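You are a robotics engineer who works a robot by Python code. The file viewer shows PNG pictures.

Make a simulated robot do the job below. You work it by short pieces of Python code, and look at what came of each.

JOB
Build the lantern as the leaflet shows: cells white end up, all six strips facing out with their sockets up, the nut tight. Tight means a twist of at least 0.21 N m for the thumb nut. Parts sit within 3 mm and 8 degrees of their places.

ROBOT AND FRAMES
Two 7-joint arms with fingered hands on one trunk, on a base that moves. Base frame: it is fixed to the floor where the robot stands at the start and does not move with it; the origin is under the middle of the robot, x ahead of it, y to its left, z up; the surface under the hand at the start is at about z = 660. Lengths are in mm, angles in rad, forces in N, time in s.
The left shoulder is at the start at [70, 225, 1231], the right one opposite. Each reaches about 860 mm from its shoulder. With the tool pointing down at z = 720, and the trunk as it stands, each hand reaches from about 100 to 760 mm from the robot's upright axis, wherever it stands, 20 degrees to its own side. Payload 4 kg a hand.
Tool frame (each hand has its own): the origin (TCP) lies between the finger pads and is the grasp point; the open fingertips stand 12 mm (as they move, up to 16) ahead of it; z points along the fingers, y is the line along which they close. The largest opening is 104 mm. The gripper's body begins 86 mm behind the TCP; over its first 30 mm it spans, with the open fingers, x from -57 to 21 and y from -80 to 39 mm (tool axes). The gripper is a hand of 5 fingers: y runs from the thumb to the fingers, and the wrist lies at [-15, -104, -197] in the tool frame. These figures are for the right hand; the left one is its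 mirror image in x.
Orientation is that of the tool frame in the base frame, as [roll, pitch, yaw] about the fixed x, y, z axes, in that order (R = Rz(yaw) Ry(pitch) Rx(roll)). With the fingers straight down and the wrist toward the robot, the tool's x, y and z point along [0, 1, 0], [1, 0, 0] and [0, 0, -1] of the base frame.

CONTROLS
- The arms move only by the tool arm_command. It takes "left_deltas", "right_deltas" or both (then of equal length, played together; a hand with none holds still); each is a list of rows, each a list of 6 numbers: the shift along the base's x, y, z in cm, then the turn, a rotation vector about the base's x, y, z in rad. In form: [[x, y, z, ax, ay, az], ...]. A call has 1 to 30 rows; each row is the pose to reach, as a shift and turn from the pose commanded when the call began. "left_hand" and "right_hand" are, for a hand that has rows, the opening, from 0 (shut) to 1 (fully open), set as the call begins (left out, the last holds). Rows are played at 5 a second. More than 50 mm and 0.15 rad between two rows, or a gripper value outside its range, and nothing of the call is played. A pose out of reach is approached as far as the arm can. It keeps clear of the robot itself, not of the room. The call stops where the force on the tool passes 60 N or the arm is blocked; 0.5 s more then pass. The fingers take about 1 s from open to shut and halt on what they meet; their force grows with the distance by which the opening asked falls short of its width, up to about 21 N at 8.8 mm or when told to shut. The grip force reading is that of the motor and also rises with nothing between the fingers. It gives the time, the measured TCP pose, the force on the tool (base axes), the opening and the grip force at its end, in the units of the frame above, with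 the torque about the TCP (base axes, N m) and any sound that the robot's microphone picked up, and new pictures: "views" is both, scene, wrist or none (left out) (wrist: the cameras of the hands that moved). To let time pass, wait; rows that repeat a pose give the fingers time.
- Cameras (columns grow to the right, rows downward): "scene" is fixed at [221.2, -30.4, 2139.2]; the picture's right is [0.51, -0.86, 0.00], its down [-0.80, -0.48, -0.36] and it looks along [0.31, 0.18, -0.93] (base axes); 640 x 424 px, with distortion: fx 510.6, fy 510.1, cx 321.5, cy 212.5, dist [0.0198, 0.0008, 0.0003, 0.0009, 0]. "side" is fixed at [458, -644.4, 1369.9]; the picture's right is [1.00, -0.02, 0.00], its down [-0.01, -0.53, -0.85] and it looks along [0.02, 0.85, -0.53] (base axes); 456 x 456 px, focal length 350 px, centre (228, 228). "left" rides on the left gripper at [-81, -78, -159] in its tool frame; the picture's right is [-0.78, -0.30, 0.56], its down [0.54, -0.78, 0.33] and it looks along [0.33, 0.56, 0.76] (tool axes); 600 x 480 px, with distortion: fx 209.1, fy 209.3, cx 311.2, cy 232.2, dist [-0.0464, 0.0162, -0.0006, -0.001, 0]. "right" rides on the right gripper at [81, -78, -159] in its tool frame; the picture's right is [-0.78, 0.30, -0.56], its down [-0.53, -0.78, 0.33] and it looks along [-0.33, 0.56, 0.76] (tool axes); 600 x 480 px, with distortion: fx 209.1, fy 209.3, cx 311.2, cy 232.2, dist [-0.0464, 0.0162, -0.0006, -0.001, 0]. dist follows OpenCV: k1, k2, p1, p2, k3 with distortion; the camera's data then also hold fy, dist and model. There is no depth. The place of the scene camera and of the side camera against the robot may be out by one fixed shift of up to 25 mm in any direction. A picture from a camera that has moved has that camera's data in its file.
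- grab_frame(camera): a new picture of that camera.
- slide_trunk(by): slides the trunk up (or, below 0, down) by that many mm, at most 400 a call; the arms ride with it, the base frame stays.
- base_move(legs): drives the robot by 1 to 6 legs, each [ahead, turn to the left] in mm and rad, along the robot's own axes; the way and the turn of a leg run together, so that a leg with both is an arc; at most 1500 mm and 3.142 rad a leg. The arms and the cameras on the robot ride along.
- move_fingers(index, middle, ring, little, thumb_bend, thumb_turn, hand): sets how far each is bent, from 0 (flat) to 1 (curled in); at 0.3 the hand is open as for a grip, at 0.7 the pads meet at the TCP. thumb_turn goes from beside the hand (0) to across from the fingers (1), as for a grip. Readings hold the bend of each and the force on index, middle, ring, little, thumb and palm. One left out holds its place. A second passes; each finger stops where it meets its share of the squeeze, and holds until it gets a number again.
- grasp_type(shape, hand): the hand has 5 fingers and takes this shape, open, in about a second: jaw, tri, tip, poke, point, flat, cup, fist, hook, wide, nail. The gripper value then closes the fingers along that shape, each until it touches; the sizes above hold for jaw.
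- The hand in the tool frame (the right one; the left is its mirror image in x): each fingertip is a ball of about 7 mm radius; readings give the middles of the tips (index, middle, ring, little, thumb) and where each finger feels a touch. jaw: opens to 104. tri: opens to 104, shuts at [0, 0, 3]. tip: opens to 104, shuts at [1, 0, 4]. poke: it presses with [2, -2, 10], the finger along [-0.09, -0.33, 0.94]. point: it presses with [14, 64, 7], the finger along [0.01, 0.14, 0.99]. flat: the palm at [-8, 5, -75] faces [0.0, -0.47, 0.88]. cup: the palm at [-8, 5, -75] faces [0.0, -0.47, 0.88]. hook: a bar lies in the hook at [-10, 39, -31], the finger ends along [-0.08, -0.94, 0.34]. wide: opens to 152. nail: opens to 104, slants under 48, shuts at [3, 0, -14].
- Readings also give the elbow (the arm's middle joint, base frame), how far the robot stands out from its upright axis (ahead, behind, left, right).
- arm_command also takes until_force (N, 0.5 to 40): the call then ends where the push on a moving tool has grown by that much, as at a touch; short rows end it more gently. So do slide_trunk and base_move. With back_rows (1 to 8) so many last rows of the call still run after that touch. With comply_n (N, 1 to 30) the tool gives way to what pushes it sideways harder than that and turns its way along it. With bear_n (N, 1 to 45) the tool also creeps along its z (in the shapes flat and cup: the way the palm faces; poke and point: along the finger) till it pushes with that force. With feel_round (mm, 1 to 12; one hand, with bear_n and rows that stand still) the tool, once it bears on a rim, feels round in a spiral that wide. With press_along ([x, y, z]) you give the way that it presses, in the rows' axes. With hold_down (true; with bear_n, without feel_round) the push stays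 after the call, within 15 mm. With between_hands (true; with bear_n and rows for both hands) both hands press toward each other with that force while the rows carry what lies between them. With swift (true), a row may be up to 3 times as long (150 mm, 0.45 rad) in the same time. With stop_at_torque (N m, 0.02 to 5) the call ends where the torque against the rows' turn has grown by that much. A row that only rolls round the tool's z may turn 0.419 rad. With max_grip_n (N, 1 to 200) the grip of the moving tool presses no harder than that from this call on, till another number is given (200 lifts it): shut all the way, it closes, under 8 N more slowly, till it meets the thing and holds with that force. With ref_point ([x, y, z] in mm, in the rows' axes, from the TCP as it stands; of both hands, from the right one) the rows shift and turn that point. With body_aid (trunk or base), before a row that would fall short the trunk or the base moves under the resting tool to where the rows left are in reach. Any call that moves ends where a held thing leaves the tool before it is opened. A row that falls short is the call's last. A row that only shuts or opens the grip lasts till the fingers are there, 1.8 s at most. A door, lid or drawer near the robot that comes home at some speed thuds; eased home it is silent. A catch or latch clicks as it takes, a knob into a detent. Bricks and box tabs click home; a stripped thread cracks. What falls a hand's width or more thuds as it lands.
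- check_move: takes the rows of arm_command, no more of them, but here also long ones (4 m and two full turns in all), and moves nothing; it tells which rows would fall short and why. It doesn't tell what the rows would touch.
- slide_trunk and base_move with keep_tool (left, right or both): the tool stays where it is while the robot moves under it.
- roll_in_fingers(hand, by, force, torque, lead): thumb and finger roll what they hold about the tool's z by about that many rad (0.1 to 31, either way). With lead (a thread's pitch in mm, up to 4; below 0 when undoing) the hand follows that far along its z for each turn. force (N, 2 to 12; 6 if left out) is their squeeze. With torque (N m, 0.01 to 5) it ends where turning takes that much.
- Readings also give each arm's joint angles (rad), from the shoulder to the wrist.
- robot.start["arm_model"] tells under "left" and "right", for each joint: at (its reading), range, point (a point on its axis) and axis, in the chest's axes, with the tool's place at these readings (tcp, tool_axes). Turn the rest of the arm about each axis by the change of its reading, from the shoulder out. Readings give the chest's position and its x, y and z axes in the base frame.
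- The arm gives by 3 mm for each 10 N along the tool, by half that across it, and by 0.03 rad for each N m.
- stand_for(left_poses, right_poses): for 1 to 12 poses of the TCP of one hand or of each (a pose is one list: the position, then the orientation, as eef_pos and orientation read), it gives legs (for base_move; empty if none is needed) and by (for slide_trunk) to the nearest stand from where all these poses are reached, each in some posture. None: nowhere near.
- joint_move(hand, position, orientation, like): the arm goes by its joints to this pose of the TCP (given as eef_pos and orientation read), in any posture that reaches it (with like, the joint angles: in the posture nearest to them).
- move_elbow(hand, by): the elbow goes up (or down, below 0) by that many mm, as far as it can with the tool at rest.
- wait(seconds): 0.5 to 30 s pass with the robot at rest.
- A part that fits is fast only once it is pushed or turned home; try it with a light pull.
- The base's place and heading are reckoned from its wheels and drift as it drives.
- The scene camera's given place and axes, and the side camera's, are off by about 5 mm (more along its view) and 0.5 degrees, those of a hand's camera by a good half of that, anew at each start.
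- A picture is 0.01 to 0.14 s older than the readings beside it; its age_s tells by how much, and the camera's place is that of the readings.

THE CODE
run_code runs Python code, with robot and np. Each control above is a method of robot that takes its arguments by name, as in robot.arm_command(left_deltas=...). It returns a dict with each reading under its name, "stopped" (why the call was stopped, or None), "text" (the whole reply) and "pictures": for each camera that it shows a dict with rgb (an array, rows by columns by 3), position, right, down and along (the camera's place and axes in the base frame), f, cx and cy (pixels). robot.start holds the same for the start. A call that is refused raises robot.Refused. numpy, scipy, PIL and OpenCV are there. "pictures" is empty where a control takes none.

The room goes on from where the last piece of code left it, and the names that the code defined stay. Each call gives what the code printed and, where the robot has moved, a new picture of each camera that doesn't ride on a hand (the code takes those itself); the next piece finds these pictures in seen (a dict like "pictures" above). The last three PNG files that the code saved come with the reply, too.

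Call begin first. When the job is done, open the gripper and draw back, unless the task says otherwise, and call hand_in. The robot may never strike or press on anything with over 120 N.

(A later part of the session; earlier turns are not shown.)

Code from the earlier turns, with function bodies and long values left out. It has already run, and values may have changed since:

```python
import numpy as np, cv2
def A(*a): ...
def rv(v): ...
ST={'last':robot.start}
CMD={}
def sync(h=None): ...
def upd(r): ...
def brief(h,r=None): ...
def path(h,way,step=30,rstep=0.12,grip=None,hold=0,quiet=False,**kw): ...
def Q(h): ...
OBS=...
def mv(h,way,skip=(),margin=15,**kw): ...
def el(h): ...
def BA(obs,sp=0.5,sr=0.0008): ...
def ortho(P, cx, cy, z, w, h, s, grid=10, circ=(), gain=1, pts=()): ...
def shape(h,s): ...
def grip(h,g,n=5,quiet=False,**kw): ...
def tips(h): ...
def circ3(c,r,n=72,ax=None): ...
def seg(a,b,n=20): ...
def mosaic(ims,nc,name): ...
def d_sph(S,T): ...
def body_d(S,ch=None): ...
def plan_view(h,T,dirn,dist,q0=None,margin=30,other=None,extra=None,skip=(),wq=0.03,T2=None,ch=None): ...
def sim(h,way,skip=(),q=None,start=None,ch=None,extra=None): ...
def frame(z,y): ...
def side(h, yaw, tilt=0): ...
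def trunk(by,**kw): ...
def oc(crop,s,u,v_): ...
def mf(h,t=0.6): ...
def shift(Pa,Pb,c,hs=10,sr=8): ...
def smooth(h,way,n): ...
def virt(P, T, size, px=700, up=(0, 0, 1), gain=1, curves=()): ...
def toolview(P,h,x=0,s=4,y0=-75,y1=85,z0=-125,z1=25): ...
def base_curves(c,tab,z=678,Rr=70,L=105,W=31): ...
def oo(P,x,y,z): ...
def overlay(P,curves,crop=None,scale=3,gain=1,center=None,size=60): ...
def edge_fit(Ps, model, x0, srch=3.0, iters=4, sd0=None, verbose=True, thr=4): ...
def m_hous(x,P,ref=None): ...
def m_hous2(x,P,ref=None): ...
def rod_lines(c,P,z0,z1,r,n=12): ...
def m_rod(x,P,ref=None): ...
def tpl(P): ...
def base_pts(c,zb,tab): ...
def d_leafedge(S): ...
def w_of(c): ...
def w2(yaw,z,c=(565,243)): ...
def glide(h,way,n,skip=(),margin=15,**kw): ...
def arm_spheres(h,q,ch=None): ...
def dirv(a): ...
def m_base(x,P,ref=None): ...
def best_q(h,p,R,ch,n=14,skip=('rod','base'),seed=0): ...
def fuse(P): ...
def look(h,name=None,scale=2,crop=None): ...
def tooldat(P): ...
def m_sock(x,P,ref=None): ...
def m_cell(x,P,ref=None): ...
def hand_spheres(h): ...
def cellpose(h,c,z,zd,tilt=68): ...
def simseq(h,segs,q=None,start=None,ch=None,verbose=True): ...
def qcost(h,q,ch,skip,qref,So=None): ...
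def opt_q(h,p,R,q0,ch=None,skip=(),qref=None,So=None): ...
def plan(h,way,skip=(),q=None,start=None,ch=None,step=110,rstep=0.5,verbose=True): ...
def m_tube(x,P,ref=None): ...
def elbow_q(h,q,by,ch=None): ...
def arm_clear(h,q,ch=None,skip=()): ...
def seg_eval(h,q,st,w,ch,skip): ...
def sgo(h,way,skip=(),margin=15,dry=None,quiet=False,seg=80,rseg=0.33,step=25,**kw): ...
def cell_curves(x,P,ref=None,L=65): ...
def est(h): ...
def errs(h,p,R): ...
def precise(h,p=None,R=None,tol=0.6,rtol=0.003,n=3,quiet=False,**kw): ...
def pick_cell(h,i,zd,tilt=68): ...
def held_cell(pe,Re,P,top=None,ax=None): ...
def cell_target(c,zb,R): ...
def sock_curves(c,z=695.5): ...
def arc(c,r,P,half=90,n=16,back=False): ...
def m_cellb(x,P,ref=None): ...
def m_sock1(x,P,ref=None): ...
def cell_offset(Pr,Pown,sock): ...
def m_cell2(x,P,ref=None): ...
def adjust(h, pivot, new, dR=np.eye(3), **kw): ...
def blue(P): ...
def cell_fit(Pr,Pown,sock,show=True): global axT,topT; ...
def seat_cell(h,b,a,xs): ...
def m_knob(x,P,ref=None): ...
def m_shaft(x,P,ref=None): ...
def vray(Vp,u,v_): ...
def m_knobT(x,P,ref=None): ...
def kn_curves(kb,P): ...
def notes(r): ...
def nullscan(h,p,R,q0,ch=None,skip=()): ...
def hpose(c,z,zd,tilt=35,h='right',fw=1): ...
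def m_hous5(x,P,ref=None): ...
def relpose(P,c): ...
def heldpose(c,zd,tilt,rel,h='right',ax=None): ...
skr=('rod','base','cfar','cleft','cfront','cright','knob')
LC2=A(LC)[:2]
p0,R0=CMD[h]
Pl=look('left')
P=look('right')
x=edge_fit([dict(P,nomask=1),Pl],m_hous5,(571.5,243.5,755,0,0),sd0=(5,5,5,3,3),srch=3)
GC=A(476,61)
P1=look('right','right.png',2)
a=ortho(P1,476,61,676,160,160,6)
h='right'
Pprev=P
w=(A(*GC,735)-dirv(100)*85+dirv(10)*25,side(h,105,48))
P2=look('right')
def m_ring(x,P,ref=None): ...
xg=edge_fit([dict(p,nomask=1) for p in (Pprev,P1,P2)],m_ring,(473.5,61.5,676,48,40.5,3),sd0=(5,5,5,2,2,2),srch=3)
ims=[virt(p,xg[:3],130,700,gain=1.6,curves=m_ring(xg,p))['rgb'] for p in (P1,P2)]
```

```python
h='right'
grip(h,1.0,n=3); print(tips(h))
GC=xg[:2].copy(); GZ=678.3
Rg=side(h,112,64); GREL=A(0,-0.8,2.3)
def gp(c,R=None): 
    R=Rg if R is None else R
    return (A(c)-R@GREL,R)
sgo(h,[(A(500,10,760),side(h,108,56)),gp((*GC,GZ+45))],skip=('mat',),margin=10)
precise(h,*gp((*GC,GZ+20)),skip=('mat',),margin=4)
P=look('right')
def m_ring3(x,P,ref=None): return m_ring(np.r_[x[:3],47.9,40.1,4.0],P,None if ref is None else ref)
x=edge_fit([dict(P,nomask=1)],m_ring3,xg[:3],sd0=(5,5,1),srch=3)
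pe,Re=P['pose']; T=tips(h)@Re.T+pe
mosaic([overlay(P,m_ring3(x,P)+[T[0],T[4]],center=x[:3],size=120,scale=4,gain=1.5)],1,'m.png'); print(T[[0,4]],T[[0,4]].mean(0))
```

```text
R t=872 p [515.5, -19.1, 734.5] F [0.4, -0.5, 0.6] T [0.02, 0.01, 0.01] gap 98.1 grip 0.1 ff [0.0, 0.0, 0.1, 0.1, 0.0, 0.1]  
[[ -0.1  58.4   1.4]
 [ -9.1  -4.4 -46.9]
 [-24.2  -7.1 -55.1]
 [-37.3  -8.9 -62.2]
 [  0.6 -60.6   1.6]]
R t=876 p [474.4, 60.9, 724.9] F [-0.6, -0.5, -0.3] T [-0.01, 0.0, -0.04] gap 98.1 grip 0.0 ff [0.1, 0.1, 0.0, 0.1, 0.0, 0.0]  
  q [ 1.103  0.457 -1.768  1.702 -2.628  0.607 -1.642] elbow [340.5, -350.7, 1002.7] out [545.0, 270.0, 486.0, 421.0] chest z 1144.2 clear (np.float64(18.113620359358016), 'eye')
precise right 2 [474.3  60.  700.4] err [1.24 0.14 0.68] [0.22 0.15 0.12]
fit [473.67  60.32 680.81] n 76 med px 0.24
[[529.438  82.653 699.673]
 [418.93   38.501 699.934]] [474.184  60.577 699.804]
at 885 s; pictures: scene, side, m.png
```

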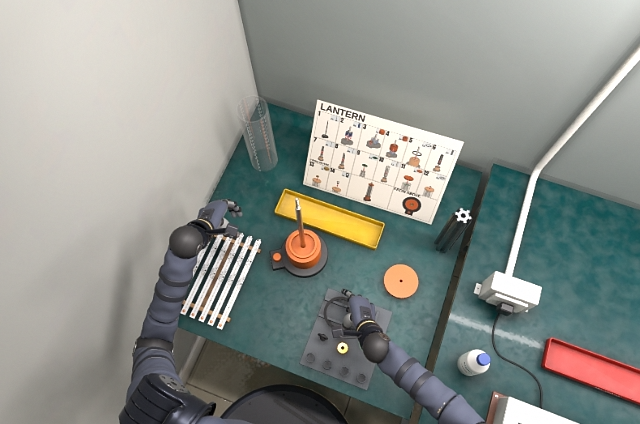

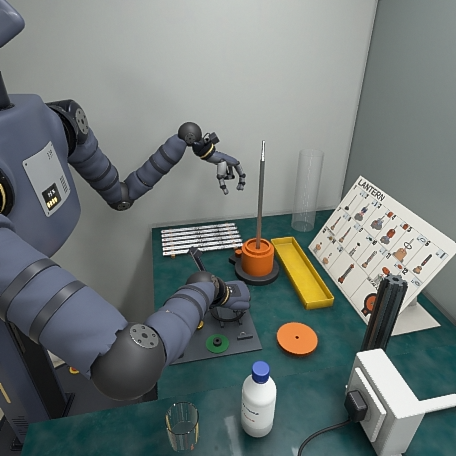

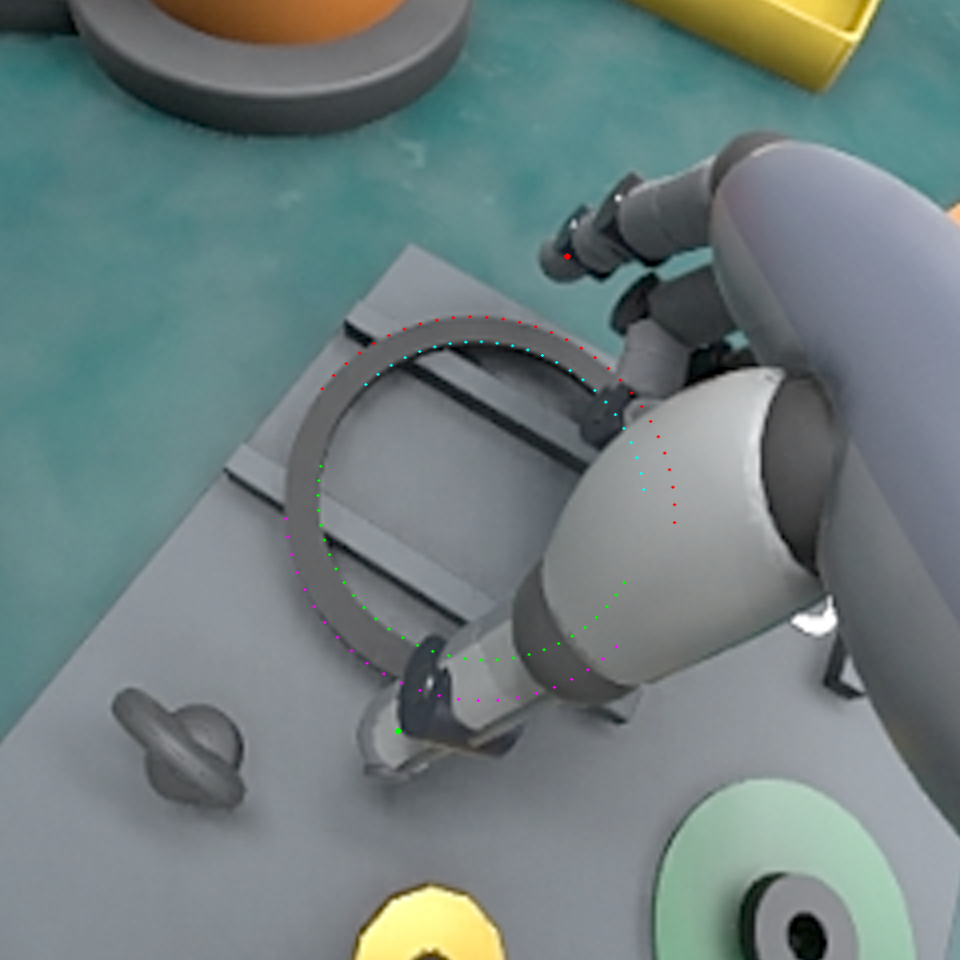

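```python
h='right'
GC=A(473.4,60.5)
r=mv(h,[gp((*GC,678.3))],skip=('mat',),margin=2,until_force=2,step=4,hold=1)
print(r['stopped'])
pe,Re=precise(h,*gp((*GC,678.3)),skip=('mat',),margin=2)
P=look('right'); x=edge_fit([dict(P,nomask=1)],m_ring3,(*GC,680.3),sd0=(5,5,1),srch=3)
pe,Re=P['pose']; T=tips(h)@Re.T+pe;print(T[[0,4]],T[[0,4]].mean(0))
a=overlay(P,m_ring3(x,P)+[T[0],T[4]],center=x[:3],size=90,scale=4,gain=1.5)
grip(h,0.8,n=7,max_grip_n=4); print(tips(h)[[0,4]],ST['last'].get('right_touch'))
P=look('right'); x=edge_fit([dict(P,nomask=1)],m_ring3,(*GC,680.3),sd0=(5,5,1),srch=3)
b=overlay(P,m_ring3(x,P),center=x[:3],size=90,scale=4,gain=1.5)
mosaic([a,b],2,'m.png')
```

```text
R t=889 p [476.6, 60.6, 681.8] F [0.5, -0.5, 0.5] T [0.0, -0.01, 0.0] gap 98.1 grip 0.0 ff [0.0, 0.0, 0.0, 0.1, 0.0, 0.1]  
None
precise right 2 [474.5  59.9 680.4] err [ 0.58 -0.48  0.32] [ 0.27  0.16 -0.36]
fit [473.83  60.27 680.36] n 79 med px 0.06
[[529.158  81.435 679.297]
 [418.285  38.209 679.545]] [473.721  59.822 679.421]
R t=898 p [474.2, 59.2, 680.5] F [-0.4, 0.3, 0.8] T [0.01, 0.02, 0.02] gap 89.3 grip 3.8 ff [4.3, 0.0, 0.0, 0.0, 4.3, 0.0]  
[[  1.4  48.9   3.7]
 [ -0.5 -54.5   3.5]] [[-0.2, 45.1, 2.0], None, None, None, [0.2, -47.2, 1.7]]
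fit [472.47  59.88 680.61] n 74 med px 0.12
at 898 s; pictures: scene, side, m.png
```

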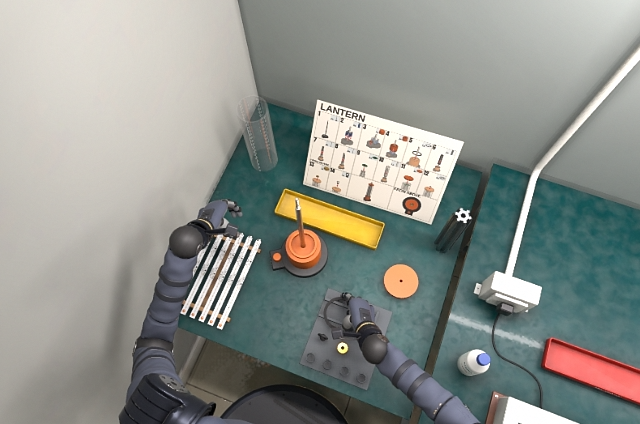

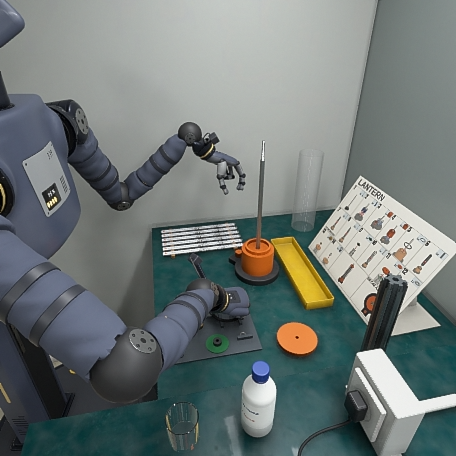

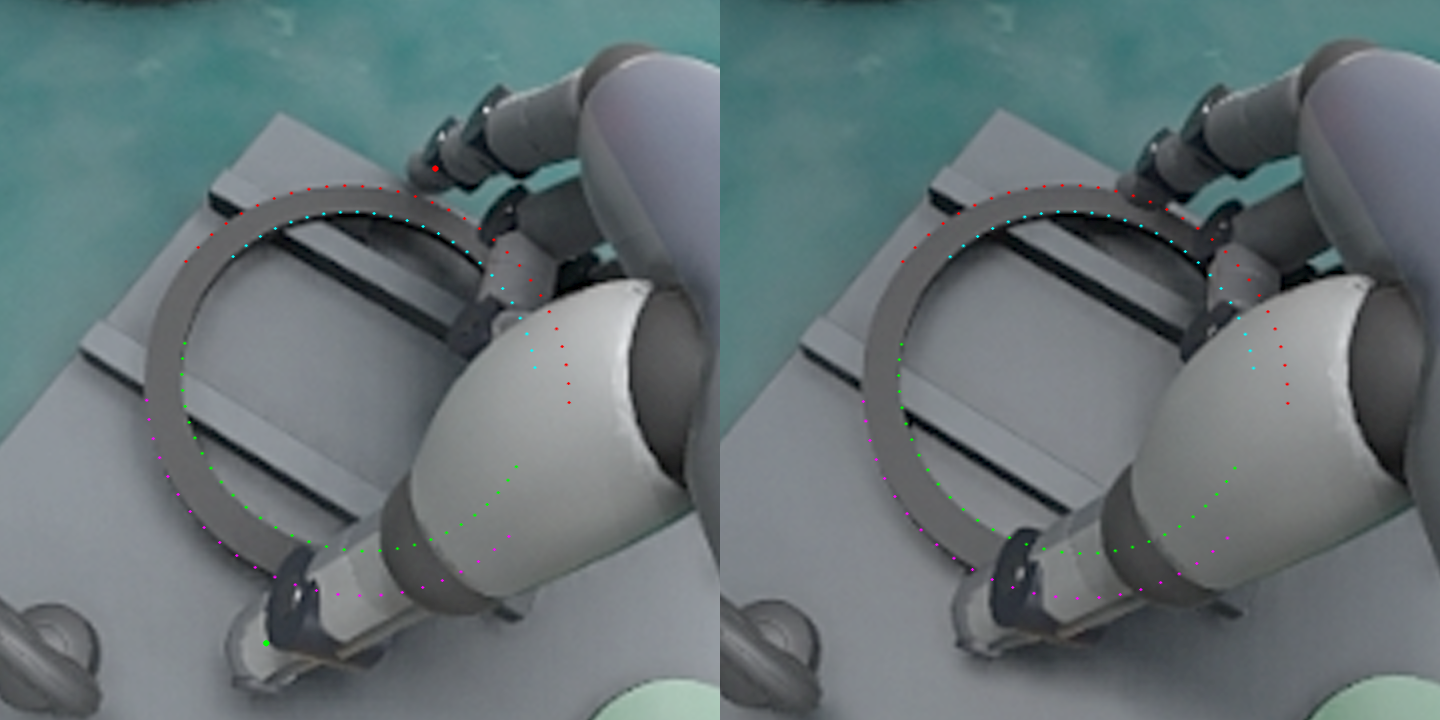

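```python
h='right'
def m_ring5(x,P,ref=None):
    c=A(x[:3]); Rm=rv(A(x[3],x[4],0)*np.pi/180); r0=x if ref is None else ref
    a=np.degrees(np.arctan2(P['position'][1]-r0[1],P['position'][0]-r0[0]))
    def ar(r,zz,a0,a1,n): 
        tt=np.radians(np.linspace(a0,a1,n)); return np.c_[r*np.cos(tt),r*np.sin(tt),zz+0*tt]@Rm.T+c
    return [ar(47.9,0,a+155,a+275,30),ar(40.1,0,a-85,a+10,24),ar(47.9,-4,a-70,a-35,10),ar(40.1,0,a+150,a+265,30)]
x0=edge_fit([dict(P,nomask=1)],m_ring5,(*x,0,0),sd0=(5,5,1,1,1),srch=2)
print(relpose(P,x0[:3]))
sync(h); p0,R0=CMD[h]
path(h,[(p0+A(0,0,25),R0)],step=5,hold=2)
P=look('right'); print(tips(h)[[0,4]],ST['last'].get('right_touch'))
x=edge_fit([dict(P,nomask=1)],m_ring5,x0+A(0,0,25,0,0),sd0=(3,3,1.5,4,4),srch=3)
print(relpose(P,x[:3]))
a=overlay(P,m_ring5(x,P),center=x[:3],size=90,scale=4,gain=1.5)
Pd=look('side'); b=virt(Pd,x[:3],200,720,gain=1.3)['rgb']
mosaic([a,b],2,'m.png')
```

```text
fit [472.41  59.64 680.97   0.07   0.16] n 84 med px 0.01
[ 1.166 -2.308  0.318]
R t=900 p [474.0, 59.8, 705.8] F [0.2, 0.4, 0.5] T [0.03, 0.0, 0.0] gap 89.0 grip 4.3 ff [3.9, 0.1, 0.1, 0.0, 3.9, 0.0]  
[[  1.4  48.9   3.7]
 [ -0.5 -54.5   3.5]] [[0.2, 44.5, 2.4], None, None, None, [0.2, -48.1, 0.8]]
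fit [470.68  58.41 705.95   2.52   4.67] n 85 med px 0.27
[-0.039 -3.36  -0.188]
at 900 s; pictures: scene, side, m.png
```

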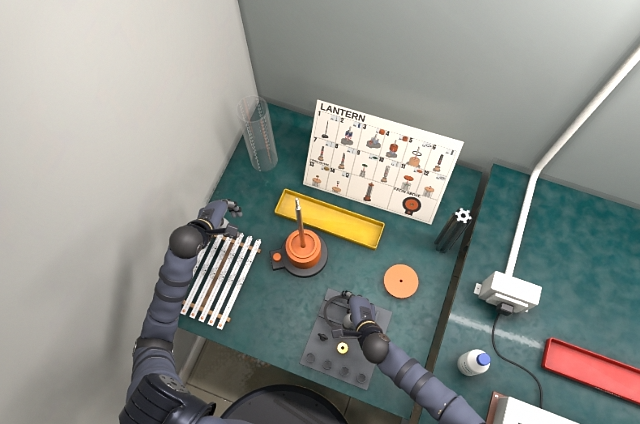

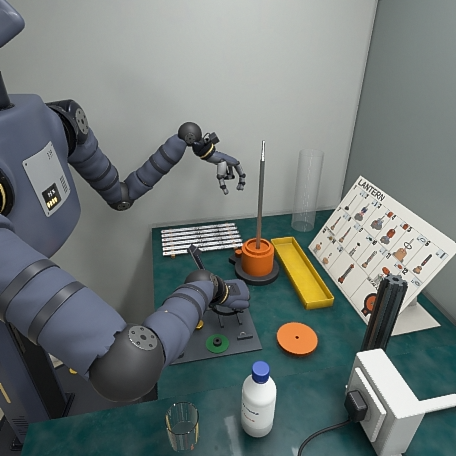

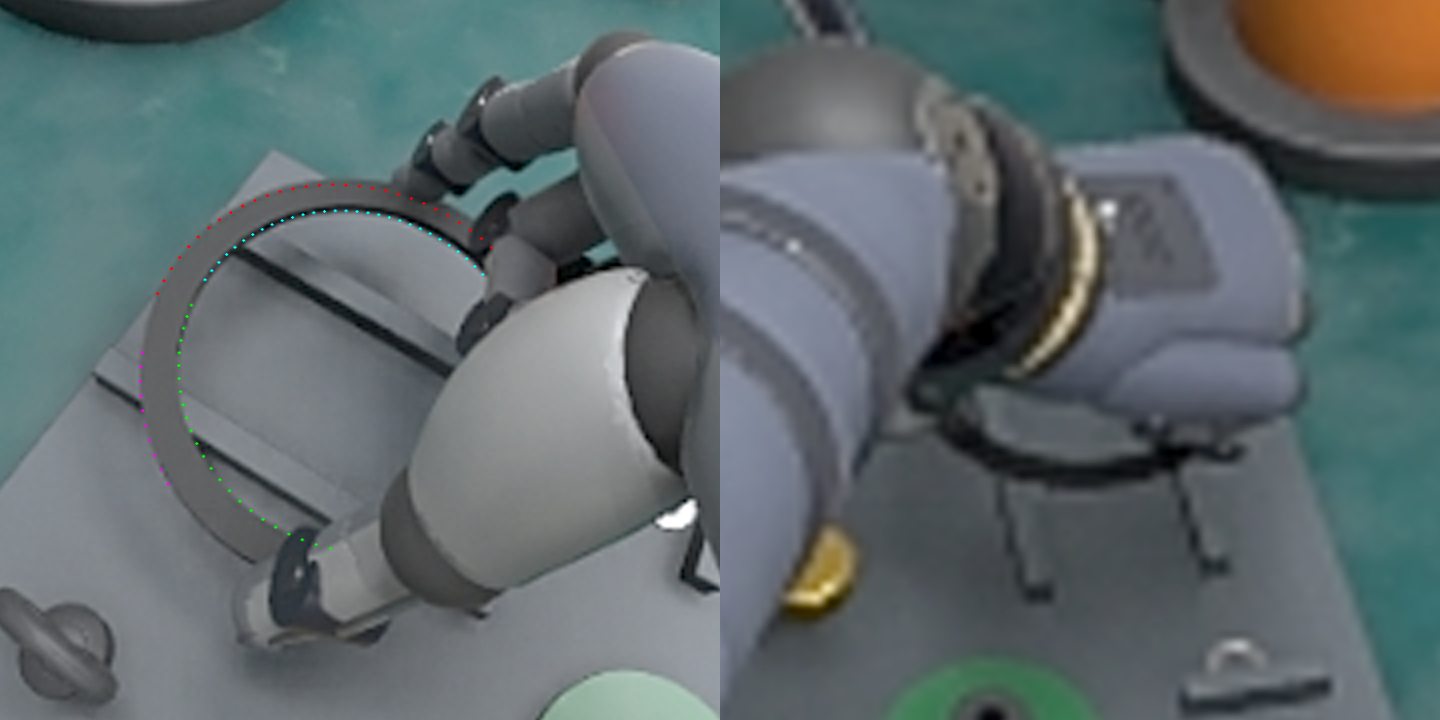

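```python
h='right'
Pa=P
upd(robot.wait(seconds=4))
P=look('right'); 
x2=edge_fit([dict(P,nomask=1)],m_ring5,x,sd0=(3,3,1.5,4,4),srch=3)
print(relpose(P,x2[:3]))
a=overlay(P,m_ring5(x,P),center=x[:3],size=90,scale=4,gain=1.5)
mosaic([a],1,'m.png')
way=[gp((*GC,900)),gp((500,120,1115),side(h,106,62)),gp((571.6,243.5,1115),side(h,106,62)),gp((571.6,243.5,790),side(h,106,62))]
d=(Q(h),CMD[h],None)
for w in way: d=sgo(h,[w],skip=('mat',),dry=d[:3])
```

```text
fit [470.76  58.63 705.64   1.54   4.64] n 82 med px 0.24
[ 0.417 -3.087 -0.217]
dry [475.  60. 902.] (20.0, 'eye') 0 elbow moves [] [ 1.47  0.53 -1.68  1.98 -2.23  0.84 -1.68] elbow [ 363. -376. 1111.] arm/body 160 227
dry [ 501.  119. 1117.] (98.7, 'rod') 0 elbow moves [] [ 1.84  0.33 -1.44  1.75 -1.77  1.1  -1.71] elbow [ 377. -312. 1229.] arm/body 272 228
dry [ 573.  243. 1117.] (28.4, 'rod') 0.0 elbow moves [] [ 1.81 -0.11 -1.45  1.11 -1.73  1.04 -1.94] elbow [ 386. -170. 1223.] arm/body 191 199
dry [573. 243. 792.] (11.3, 'rod') 0 elbow moves [] [ 1.3  -0.14 -1.8   1.03 -2.21  0.58 -1.71] elbow [ 381. -159. 1052.] arm/body 95 192
at 904 s; pictures: scene, side, m.png
```

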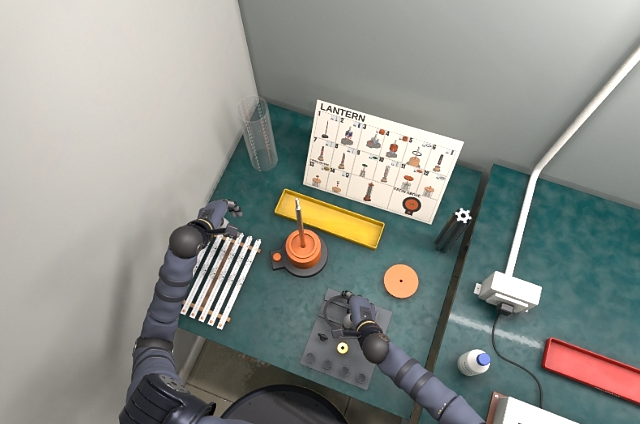

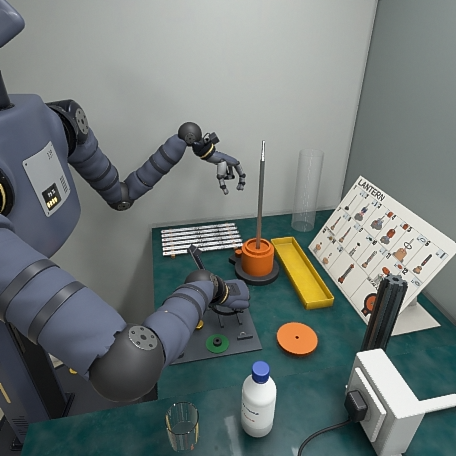

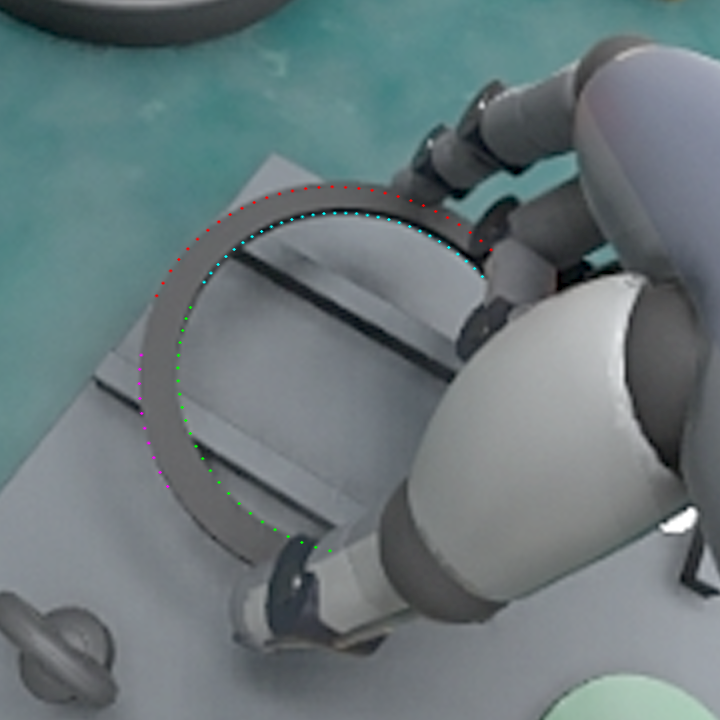

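```python
h='right'
GREL=A(0.6,-2.7,0.2)
Rl=side(h,106,63)
sgo(h,[gp((*GC,900)),gp((500,120,1125),Rl),gp((571.6,243.5,1125),Rl)],skip=('mat',),margin=12,step=20)
P=look('right'); pe,Re=P['pose']
x=edge_fit([dict(P,nomask=1)],m_ring5,(*(pe+Re@GREL),1.5,3),sd0=(3,3,1.5,4,4),srch=3)
print(relpose(P,x[:3]))
a=overlay(P,m_ring5(x,P),center=x[:3],size=90,scale=4,gain=1.5)
Pd=look('side'); b=virt(Pd,x[:3],200,720,gain=1.3)['rgb']
mosaic([a,b],2,'m.png')
```

```text
R t=914 p [574.9, 245.5, 1127.8] F [-0.5, 0.0, -0.4] T [0.05, 0.0, 0.0] gap 87.9 grip 3.7 ff [4.3, 0.0, 0.0, 0.0, 4.4, 0.1]  
  q [ 1.866 -0.126 -1.506  1.073 -1.658  1.019 -1.97 ] elbow [377.7, -163.2, 1241.8] out [633.0, 270.0, 485.0, 308.0] chest z 1145.0 clear (np.float64(46.58560249101557), 'rod')
fit [ 574.3   247.27 1119.41    4.56   -1.33] n 87 med px 0.21
[-1.181  0.227  7.808]
at 914 s; pictures: scene, side, m.png
```

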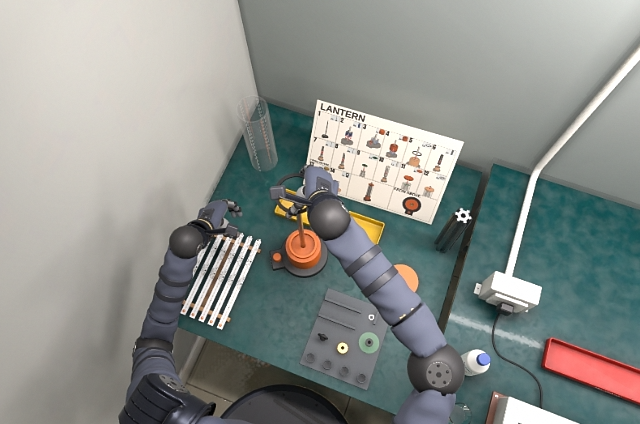

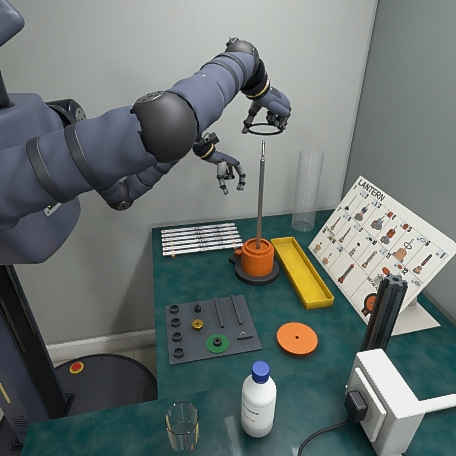

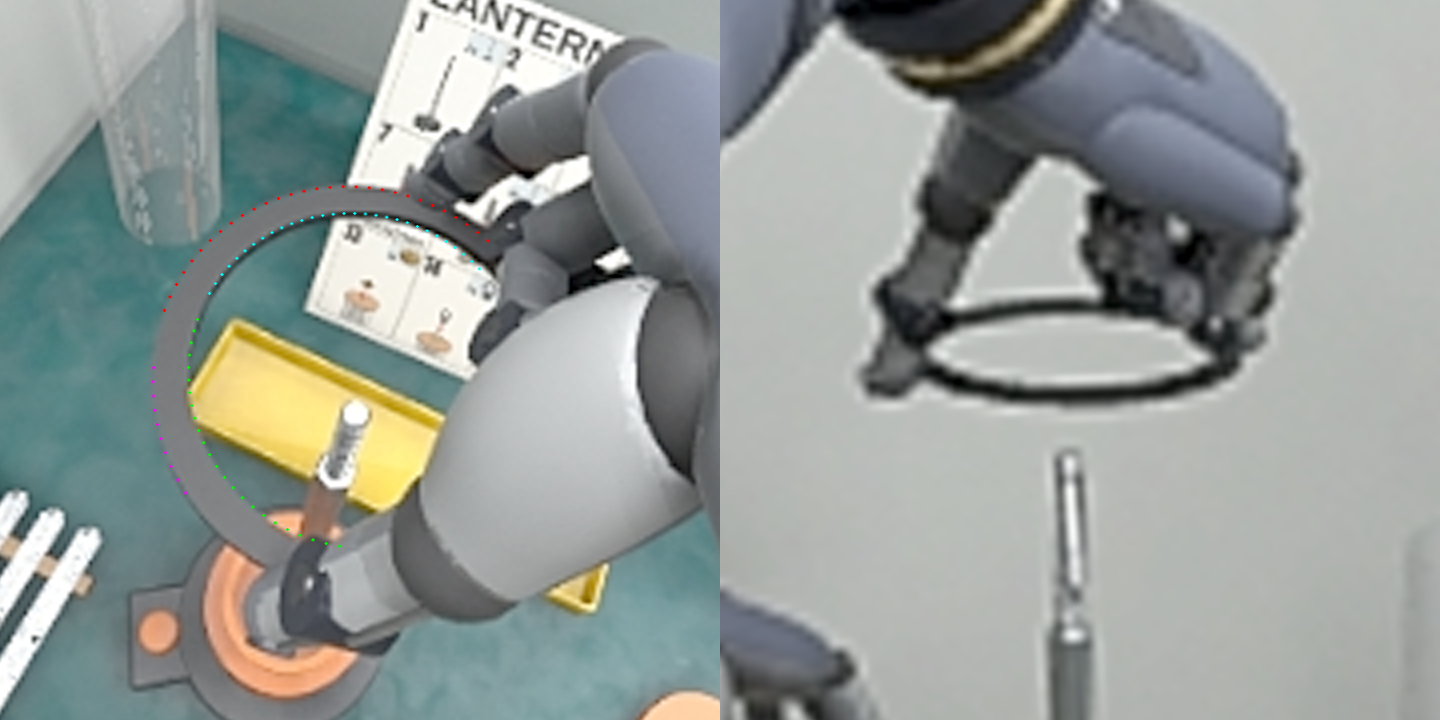

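```python
h='right'
c0=A(571.6,243.5)-dirv(106)[:2]*6
r=mv(h,[gp((*c0,1110),Rl),gp((*c0,1000),Rl)],margin=8,until_force=3,step=15); print(r['stopped'])
r=mv(h,[gp((*c0,800),Rl),gp((571.6,243.5,782),Rl)],margin=5,step=15,hold=1); print(r['stopped'])
P=look('right'); Pl=look('left'); pe,Re=P['pose']
x=edge_fit([dict(P,nomask=1)],m_ring5,(*(pe+Re@GREL),3,0),sd0=(3,3,1.5,4,4),srch=3)
print(relpose(P,x[:3]))
a=overlay(P,m_ring5(x,P),center=x[:3],size=90,scale=4,gain=1.2)
b=virt(Pl,(*LC2,770),150,720,curves=[circ3((0,0,0),47.9)@rv(A(x[3],x[4],0)*np.pi/180).T+x[:3]])['rgb']
mosaic([a,b],2,'m.png')
```

```text
R t=920 p [577.1, 239.7, 999.4] F [0.2, 0.0, 0.3] T [-0.03, 0.04, -0.01] gap 87.9 grip 4.0 ff [4.3, 0.0, 0.1, 0.0, 4.3, 0.1]  
None
Traceback (most recent call last):
  File "code122", line 5, in <module>
    r=mv(h,[gp((*c0,800),Rl),gp((571.6,243.5,782),Rl)],margin=5,step=15,hold=1); print(r['stopped'])
RuntimeError: CLEAR (4.4, 'housing')
at 920 s; pictures: scene, side
```

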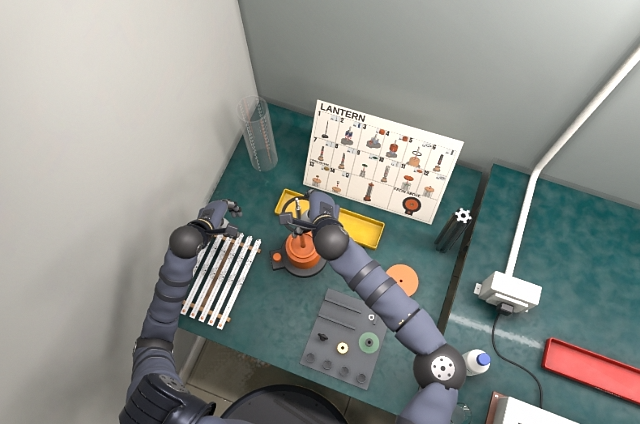

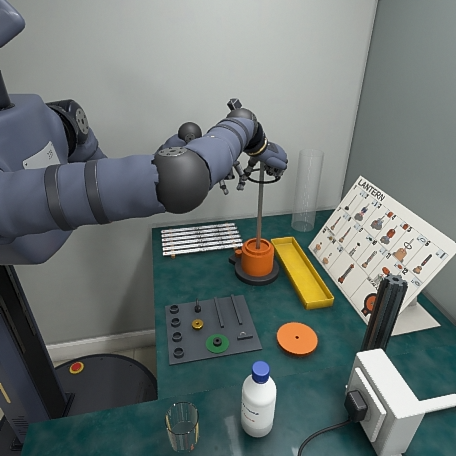

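```python
h='right'
OBS['housing']=((571.6,243.6),50,756); OBS['lip']=((571.6,243.6),39.5,766)
r=mv(h,[gp((*c0,800),Rl),gp((571.6,243.5,782),Rl)],margin=5,step=15,hold=1); print(r['stopped'])
P=look('right'); Pl=look('left'); pe,Re=P['pose']
x=edge_fit([dict(P,nomask=1)],m_ring5,(*(pe+Re@GREL),3,0),sd0=(3,3,1.5,4,4),srch=3)
print(relpose(P,x[:3]))
a=overlay(P,m_ring5(x,P),center=x[:3],size=90,scale=4,gain=1.2)
b=virt(Pl,(*LC2,770),150,720,curves=[circ3((0,0,0),47.9)@rv(A(x[3],x[4],0)*np.pi/180).T+x[:3]])['rgb']
mosaic([a,b],2,'m.png')
```

```text
R t=923 p [573.5, 245.4, 782.6] F [0.0, -0.2, -0.1] T [-0.02, 0.0, 0.01] gap 87.9 grip 3.8 ff [4.3, 0.1, 0.0, 0.1, 4.3, 0.1]  
None
fit [571.21 244.78 780.04   6.07   1.33] n 76 med px 0.25
[-0.49  -2.008  2.335]
at 923 s; pictures: scene, side, m.png
```

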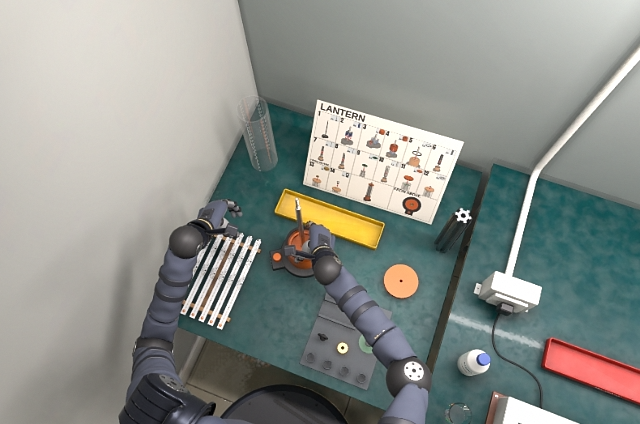

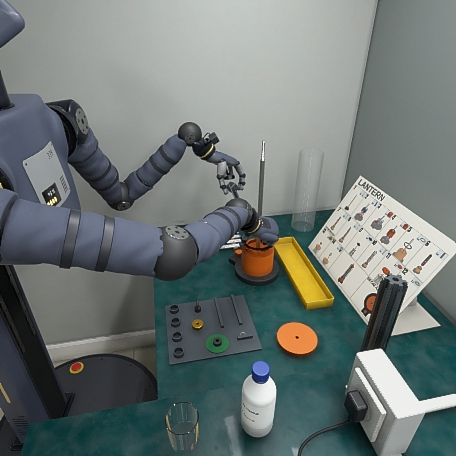

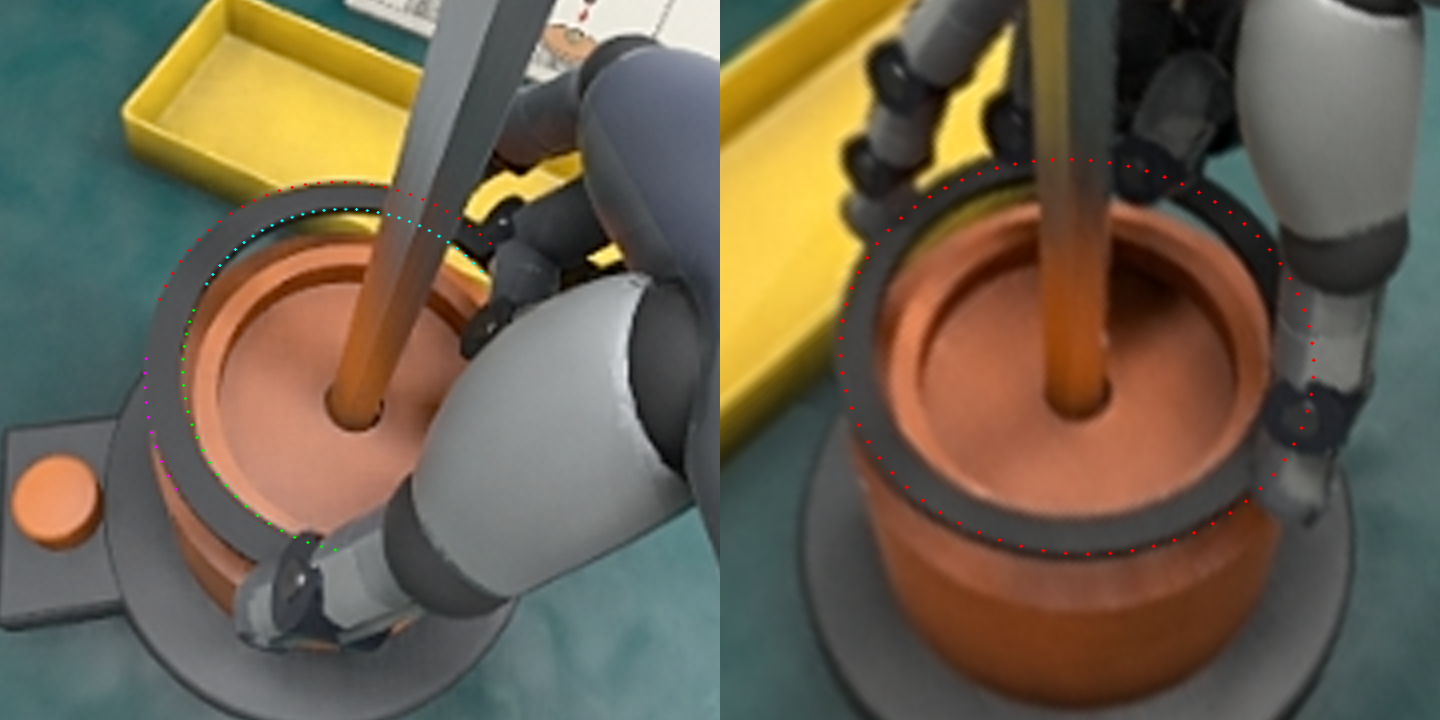

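```python
HS=A(571.7,243.7,755.3)   # housing shoulder centre (reference)
def arcs(c,r,a0,a1,n,Rm=np.eye(3),dz=0):
    tt=np.radians(np.linspace(a0,a1,n)); return np.c_[r*np.cos(tt),r*np.sin(tt),dz+0*tt]@Rm.T+A(c)
def azim(P,c): return np.degrees(np.arctan2(P['position'][1]-c[1],P['position'][0]-c[0]))
def m_hin(x,P,ref=None):
    a=azim(P,HS); c=A(x[:3])
    return [arcs(c,33.7,a+90,a+270,40,dz=10.7),arcs(c,33.7,a+110,a+250,30),arcs(c,7.5,a-100,a+100,12)]
def register(P,model,x0,sd=(3,3,1),**kw):
    xx=edge_fit([dict(P,nomask=1)],model,x0,sd0=sd,**kw); Q_=dict(P,nomask=1); Q_['position']=P['position']+(A(x0)-xx)[:3]; return Q_
def m_ringB(x,P,ref=None):
    c=A(x[:3]); Rm=rv(A(x[3],x[4],0)*np.pi/180); a=azim(P,HS); g=x[5] if len(x)>5 else 0
    if P['h']=='right': return [arcs(c,47.9+g,a+175,a+275,30,Rm),arcs(c,40.1-g,a-85,a+5,24,Rm),arcs(c,40.1-g,a+180,a+255,24,Rm,-3)]
    return [arcs(c,47.9+g,a+195,a+280,24,Rm),arcs(c,40.1-g,a-75,a+55,34,Rm),arcs(c,47.9+g,a-60,a+45,30,Rm,-3),arcs(c,40.1-g,a+195,a+260,20,Rm,-3),arcs(c,40.1-g,a+110,a+150,12,Rm,-3)]
def ringfit(x0,name='m.png'):
    P=look('right'); Pl=look('left')
    Ps=[register(p,m_hin,HS) for p in (P,Pl)]
    x=edge_fit(Ps,m_ringB,x0,sd0=(3,3,3,4,4,0.3),srch=2.5)
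    ims=[virt(p,HS+A(0,0,12),130,720,gain=1.2,curves=m_ringB(x,p)+m_hin(HS,p))['rgb'] for p in Ps]
    mosaic(ims,2,name); print('offset',(x[:3]-HS).round(2),'tilt',x[3:5].round(1)); return x
xr=ringfit(np.r_[x,0])
```

```text
fit [571.04 243.76 755.63] n 64 med px 0.01
fit [572.36 244.25 755.65] n 80 med px 0.01
fit [571.53 244.93 781.91   0.76  -0.07   0.2 ] n 182 med px 0.02
offset [-0.17  1.23 26.61] tilt [ 0.8 -0.1]
at 923 s; pictures: m.png
```

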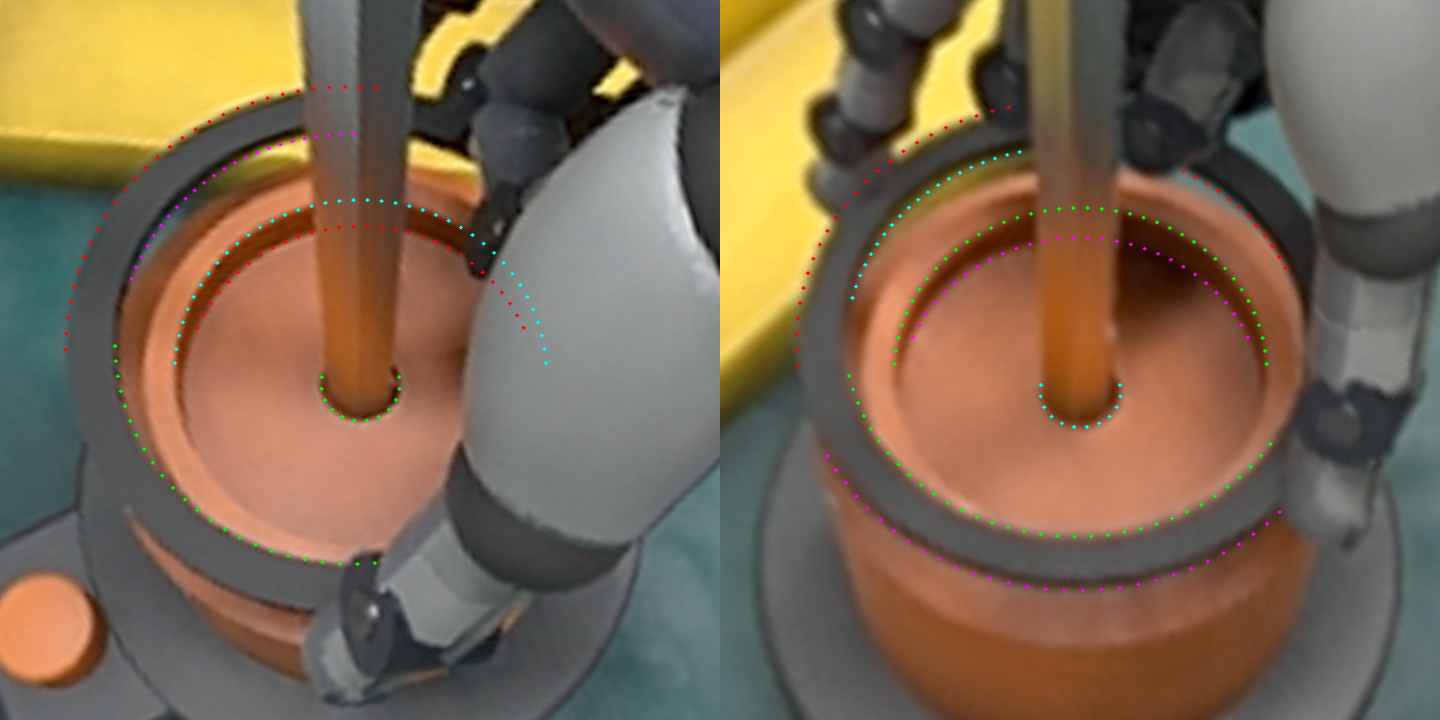

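```python
h='right'
tgt=HS+A(0,0,15.3)
adjust(h,xr[:3],tgt,skip=('housing','lip'),margin=5)
brief(h)
xr=ringfit(np.r_[tgt,xr[3:]])
```

```text
R t=924 p [574.6, 242.7, 770.6] F [-0.3, -0.6, 0.1] T [0.01, -0.02, -0.02] gap 87.9 grip 4.3 ff [4.2, 0.0, 0.0, 0.0, 4.3, 0.0]  
fit [571.18 243.64 754.7 ] n 69 med px 0.01
fit [572.4  244.25 755.71] n 76 med px 0.13
fit [572.3  243.16 770.8   -0.55  -0.41   0.66] n 187 med px 0.24
offset [ 0.6  -0.54 15.5 ] tilt [-0.6 -0.4]
at 924 s; pictures: scene, side, m.png
```

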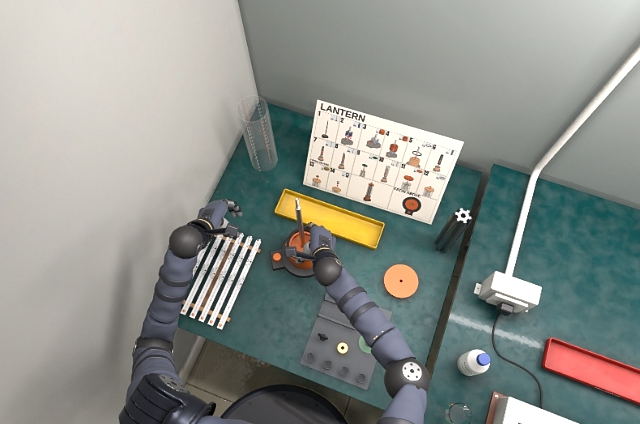

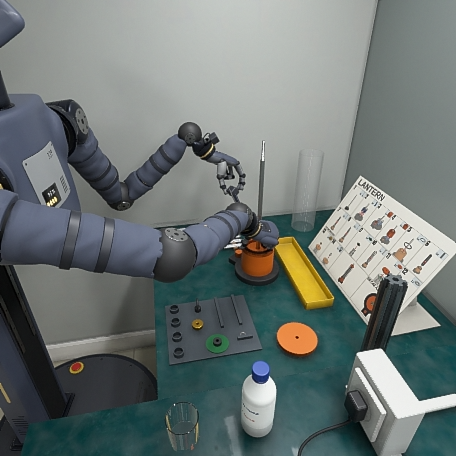

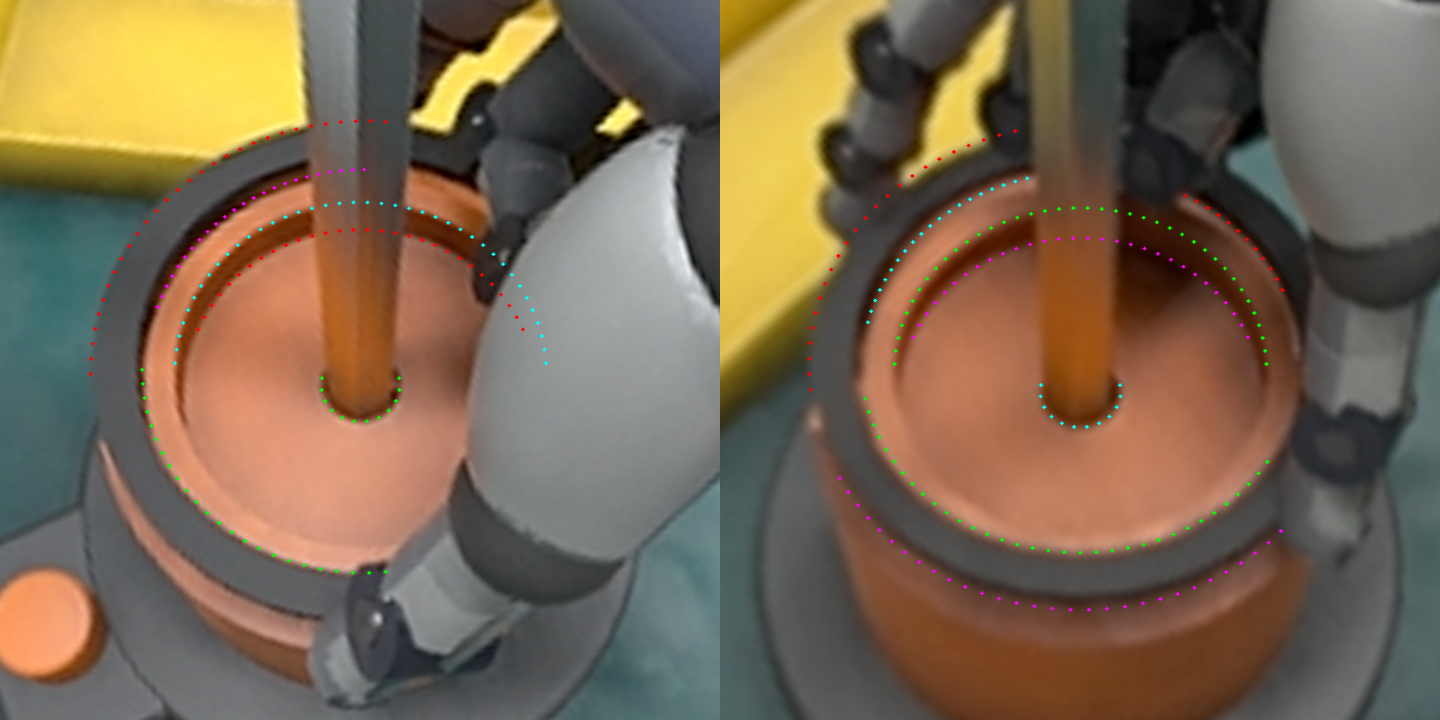

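```python
h='right'
p0,R0=CMD[h]
d=A(-0.5,0.45,0)
r=path(h,[(p0+d,R0),(p0+d+A(0,0,-5),R0)],step=1,until_force=1.5,hold=2); print(r['stopped'],ST['last'].get('right_touch'))
xr=ringfit(np.r_[HS+A(0,0,10.5),xr[3:]])
```

```text
R t=926 p [574.2, 245.2, 766.3] F [-0.4, 0.8, -0.8] T [0.0, -0.02, -0.02] gap 87.9 grip 4.1 ff [4.3, 0.0, 0.0, 0.0, 4.2, 0.1]  
None [[0.6, 44.9, 2.0], None, None, None, [0.3, -47.5, 0.5]]
fit [570.4  244.12 755.89] n 61 med px 0.02
fit [572.39 244.19 755.63] n 78 med px 0.03
fit [572.5  243.87 767.24  -0.81  -0.61   0.46] n 186 med px 0.22
offset [ 0.8   0.17 11.94] tilt [-0.8 -0.6]
at 926 s; pictures: scene, side, m.png
```

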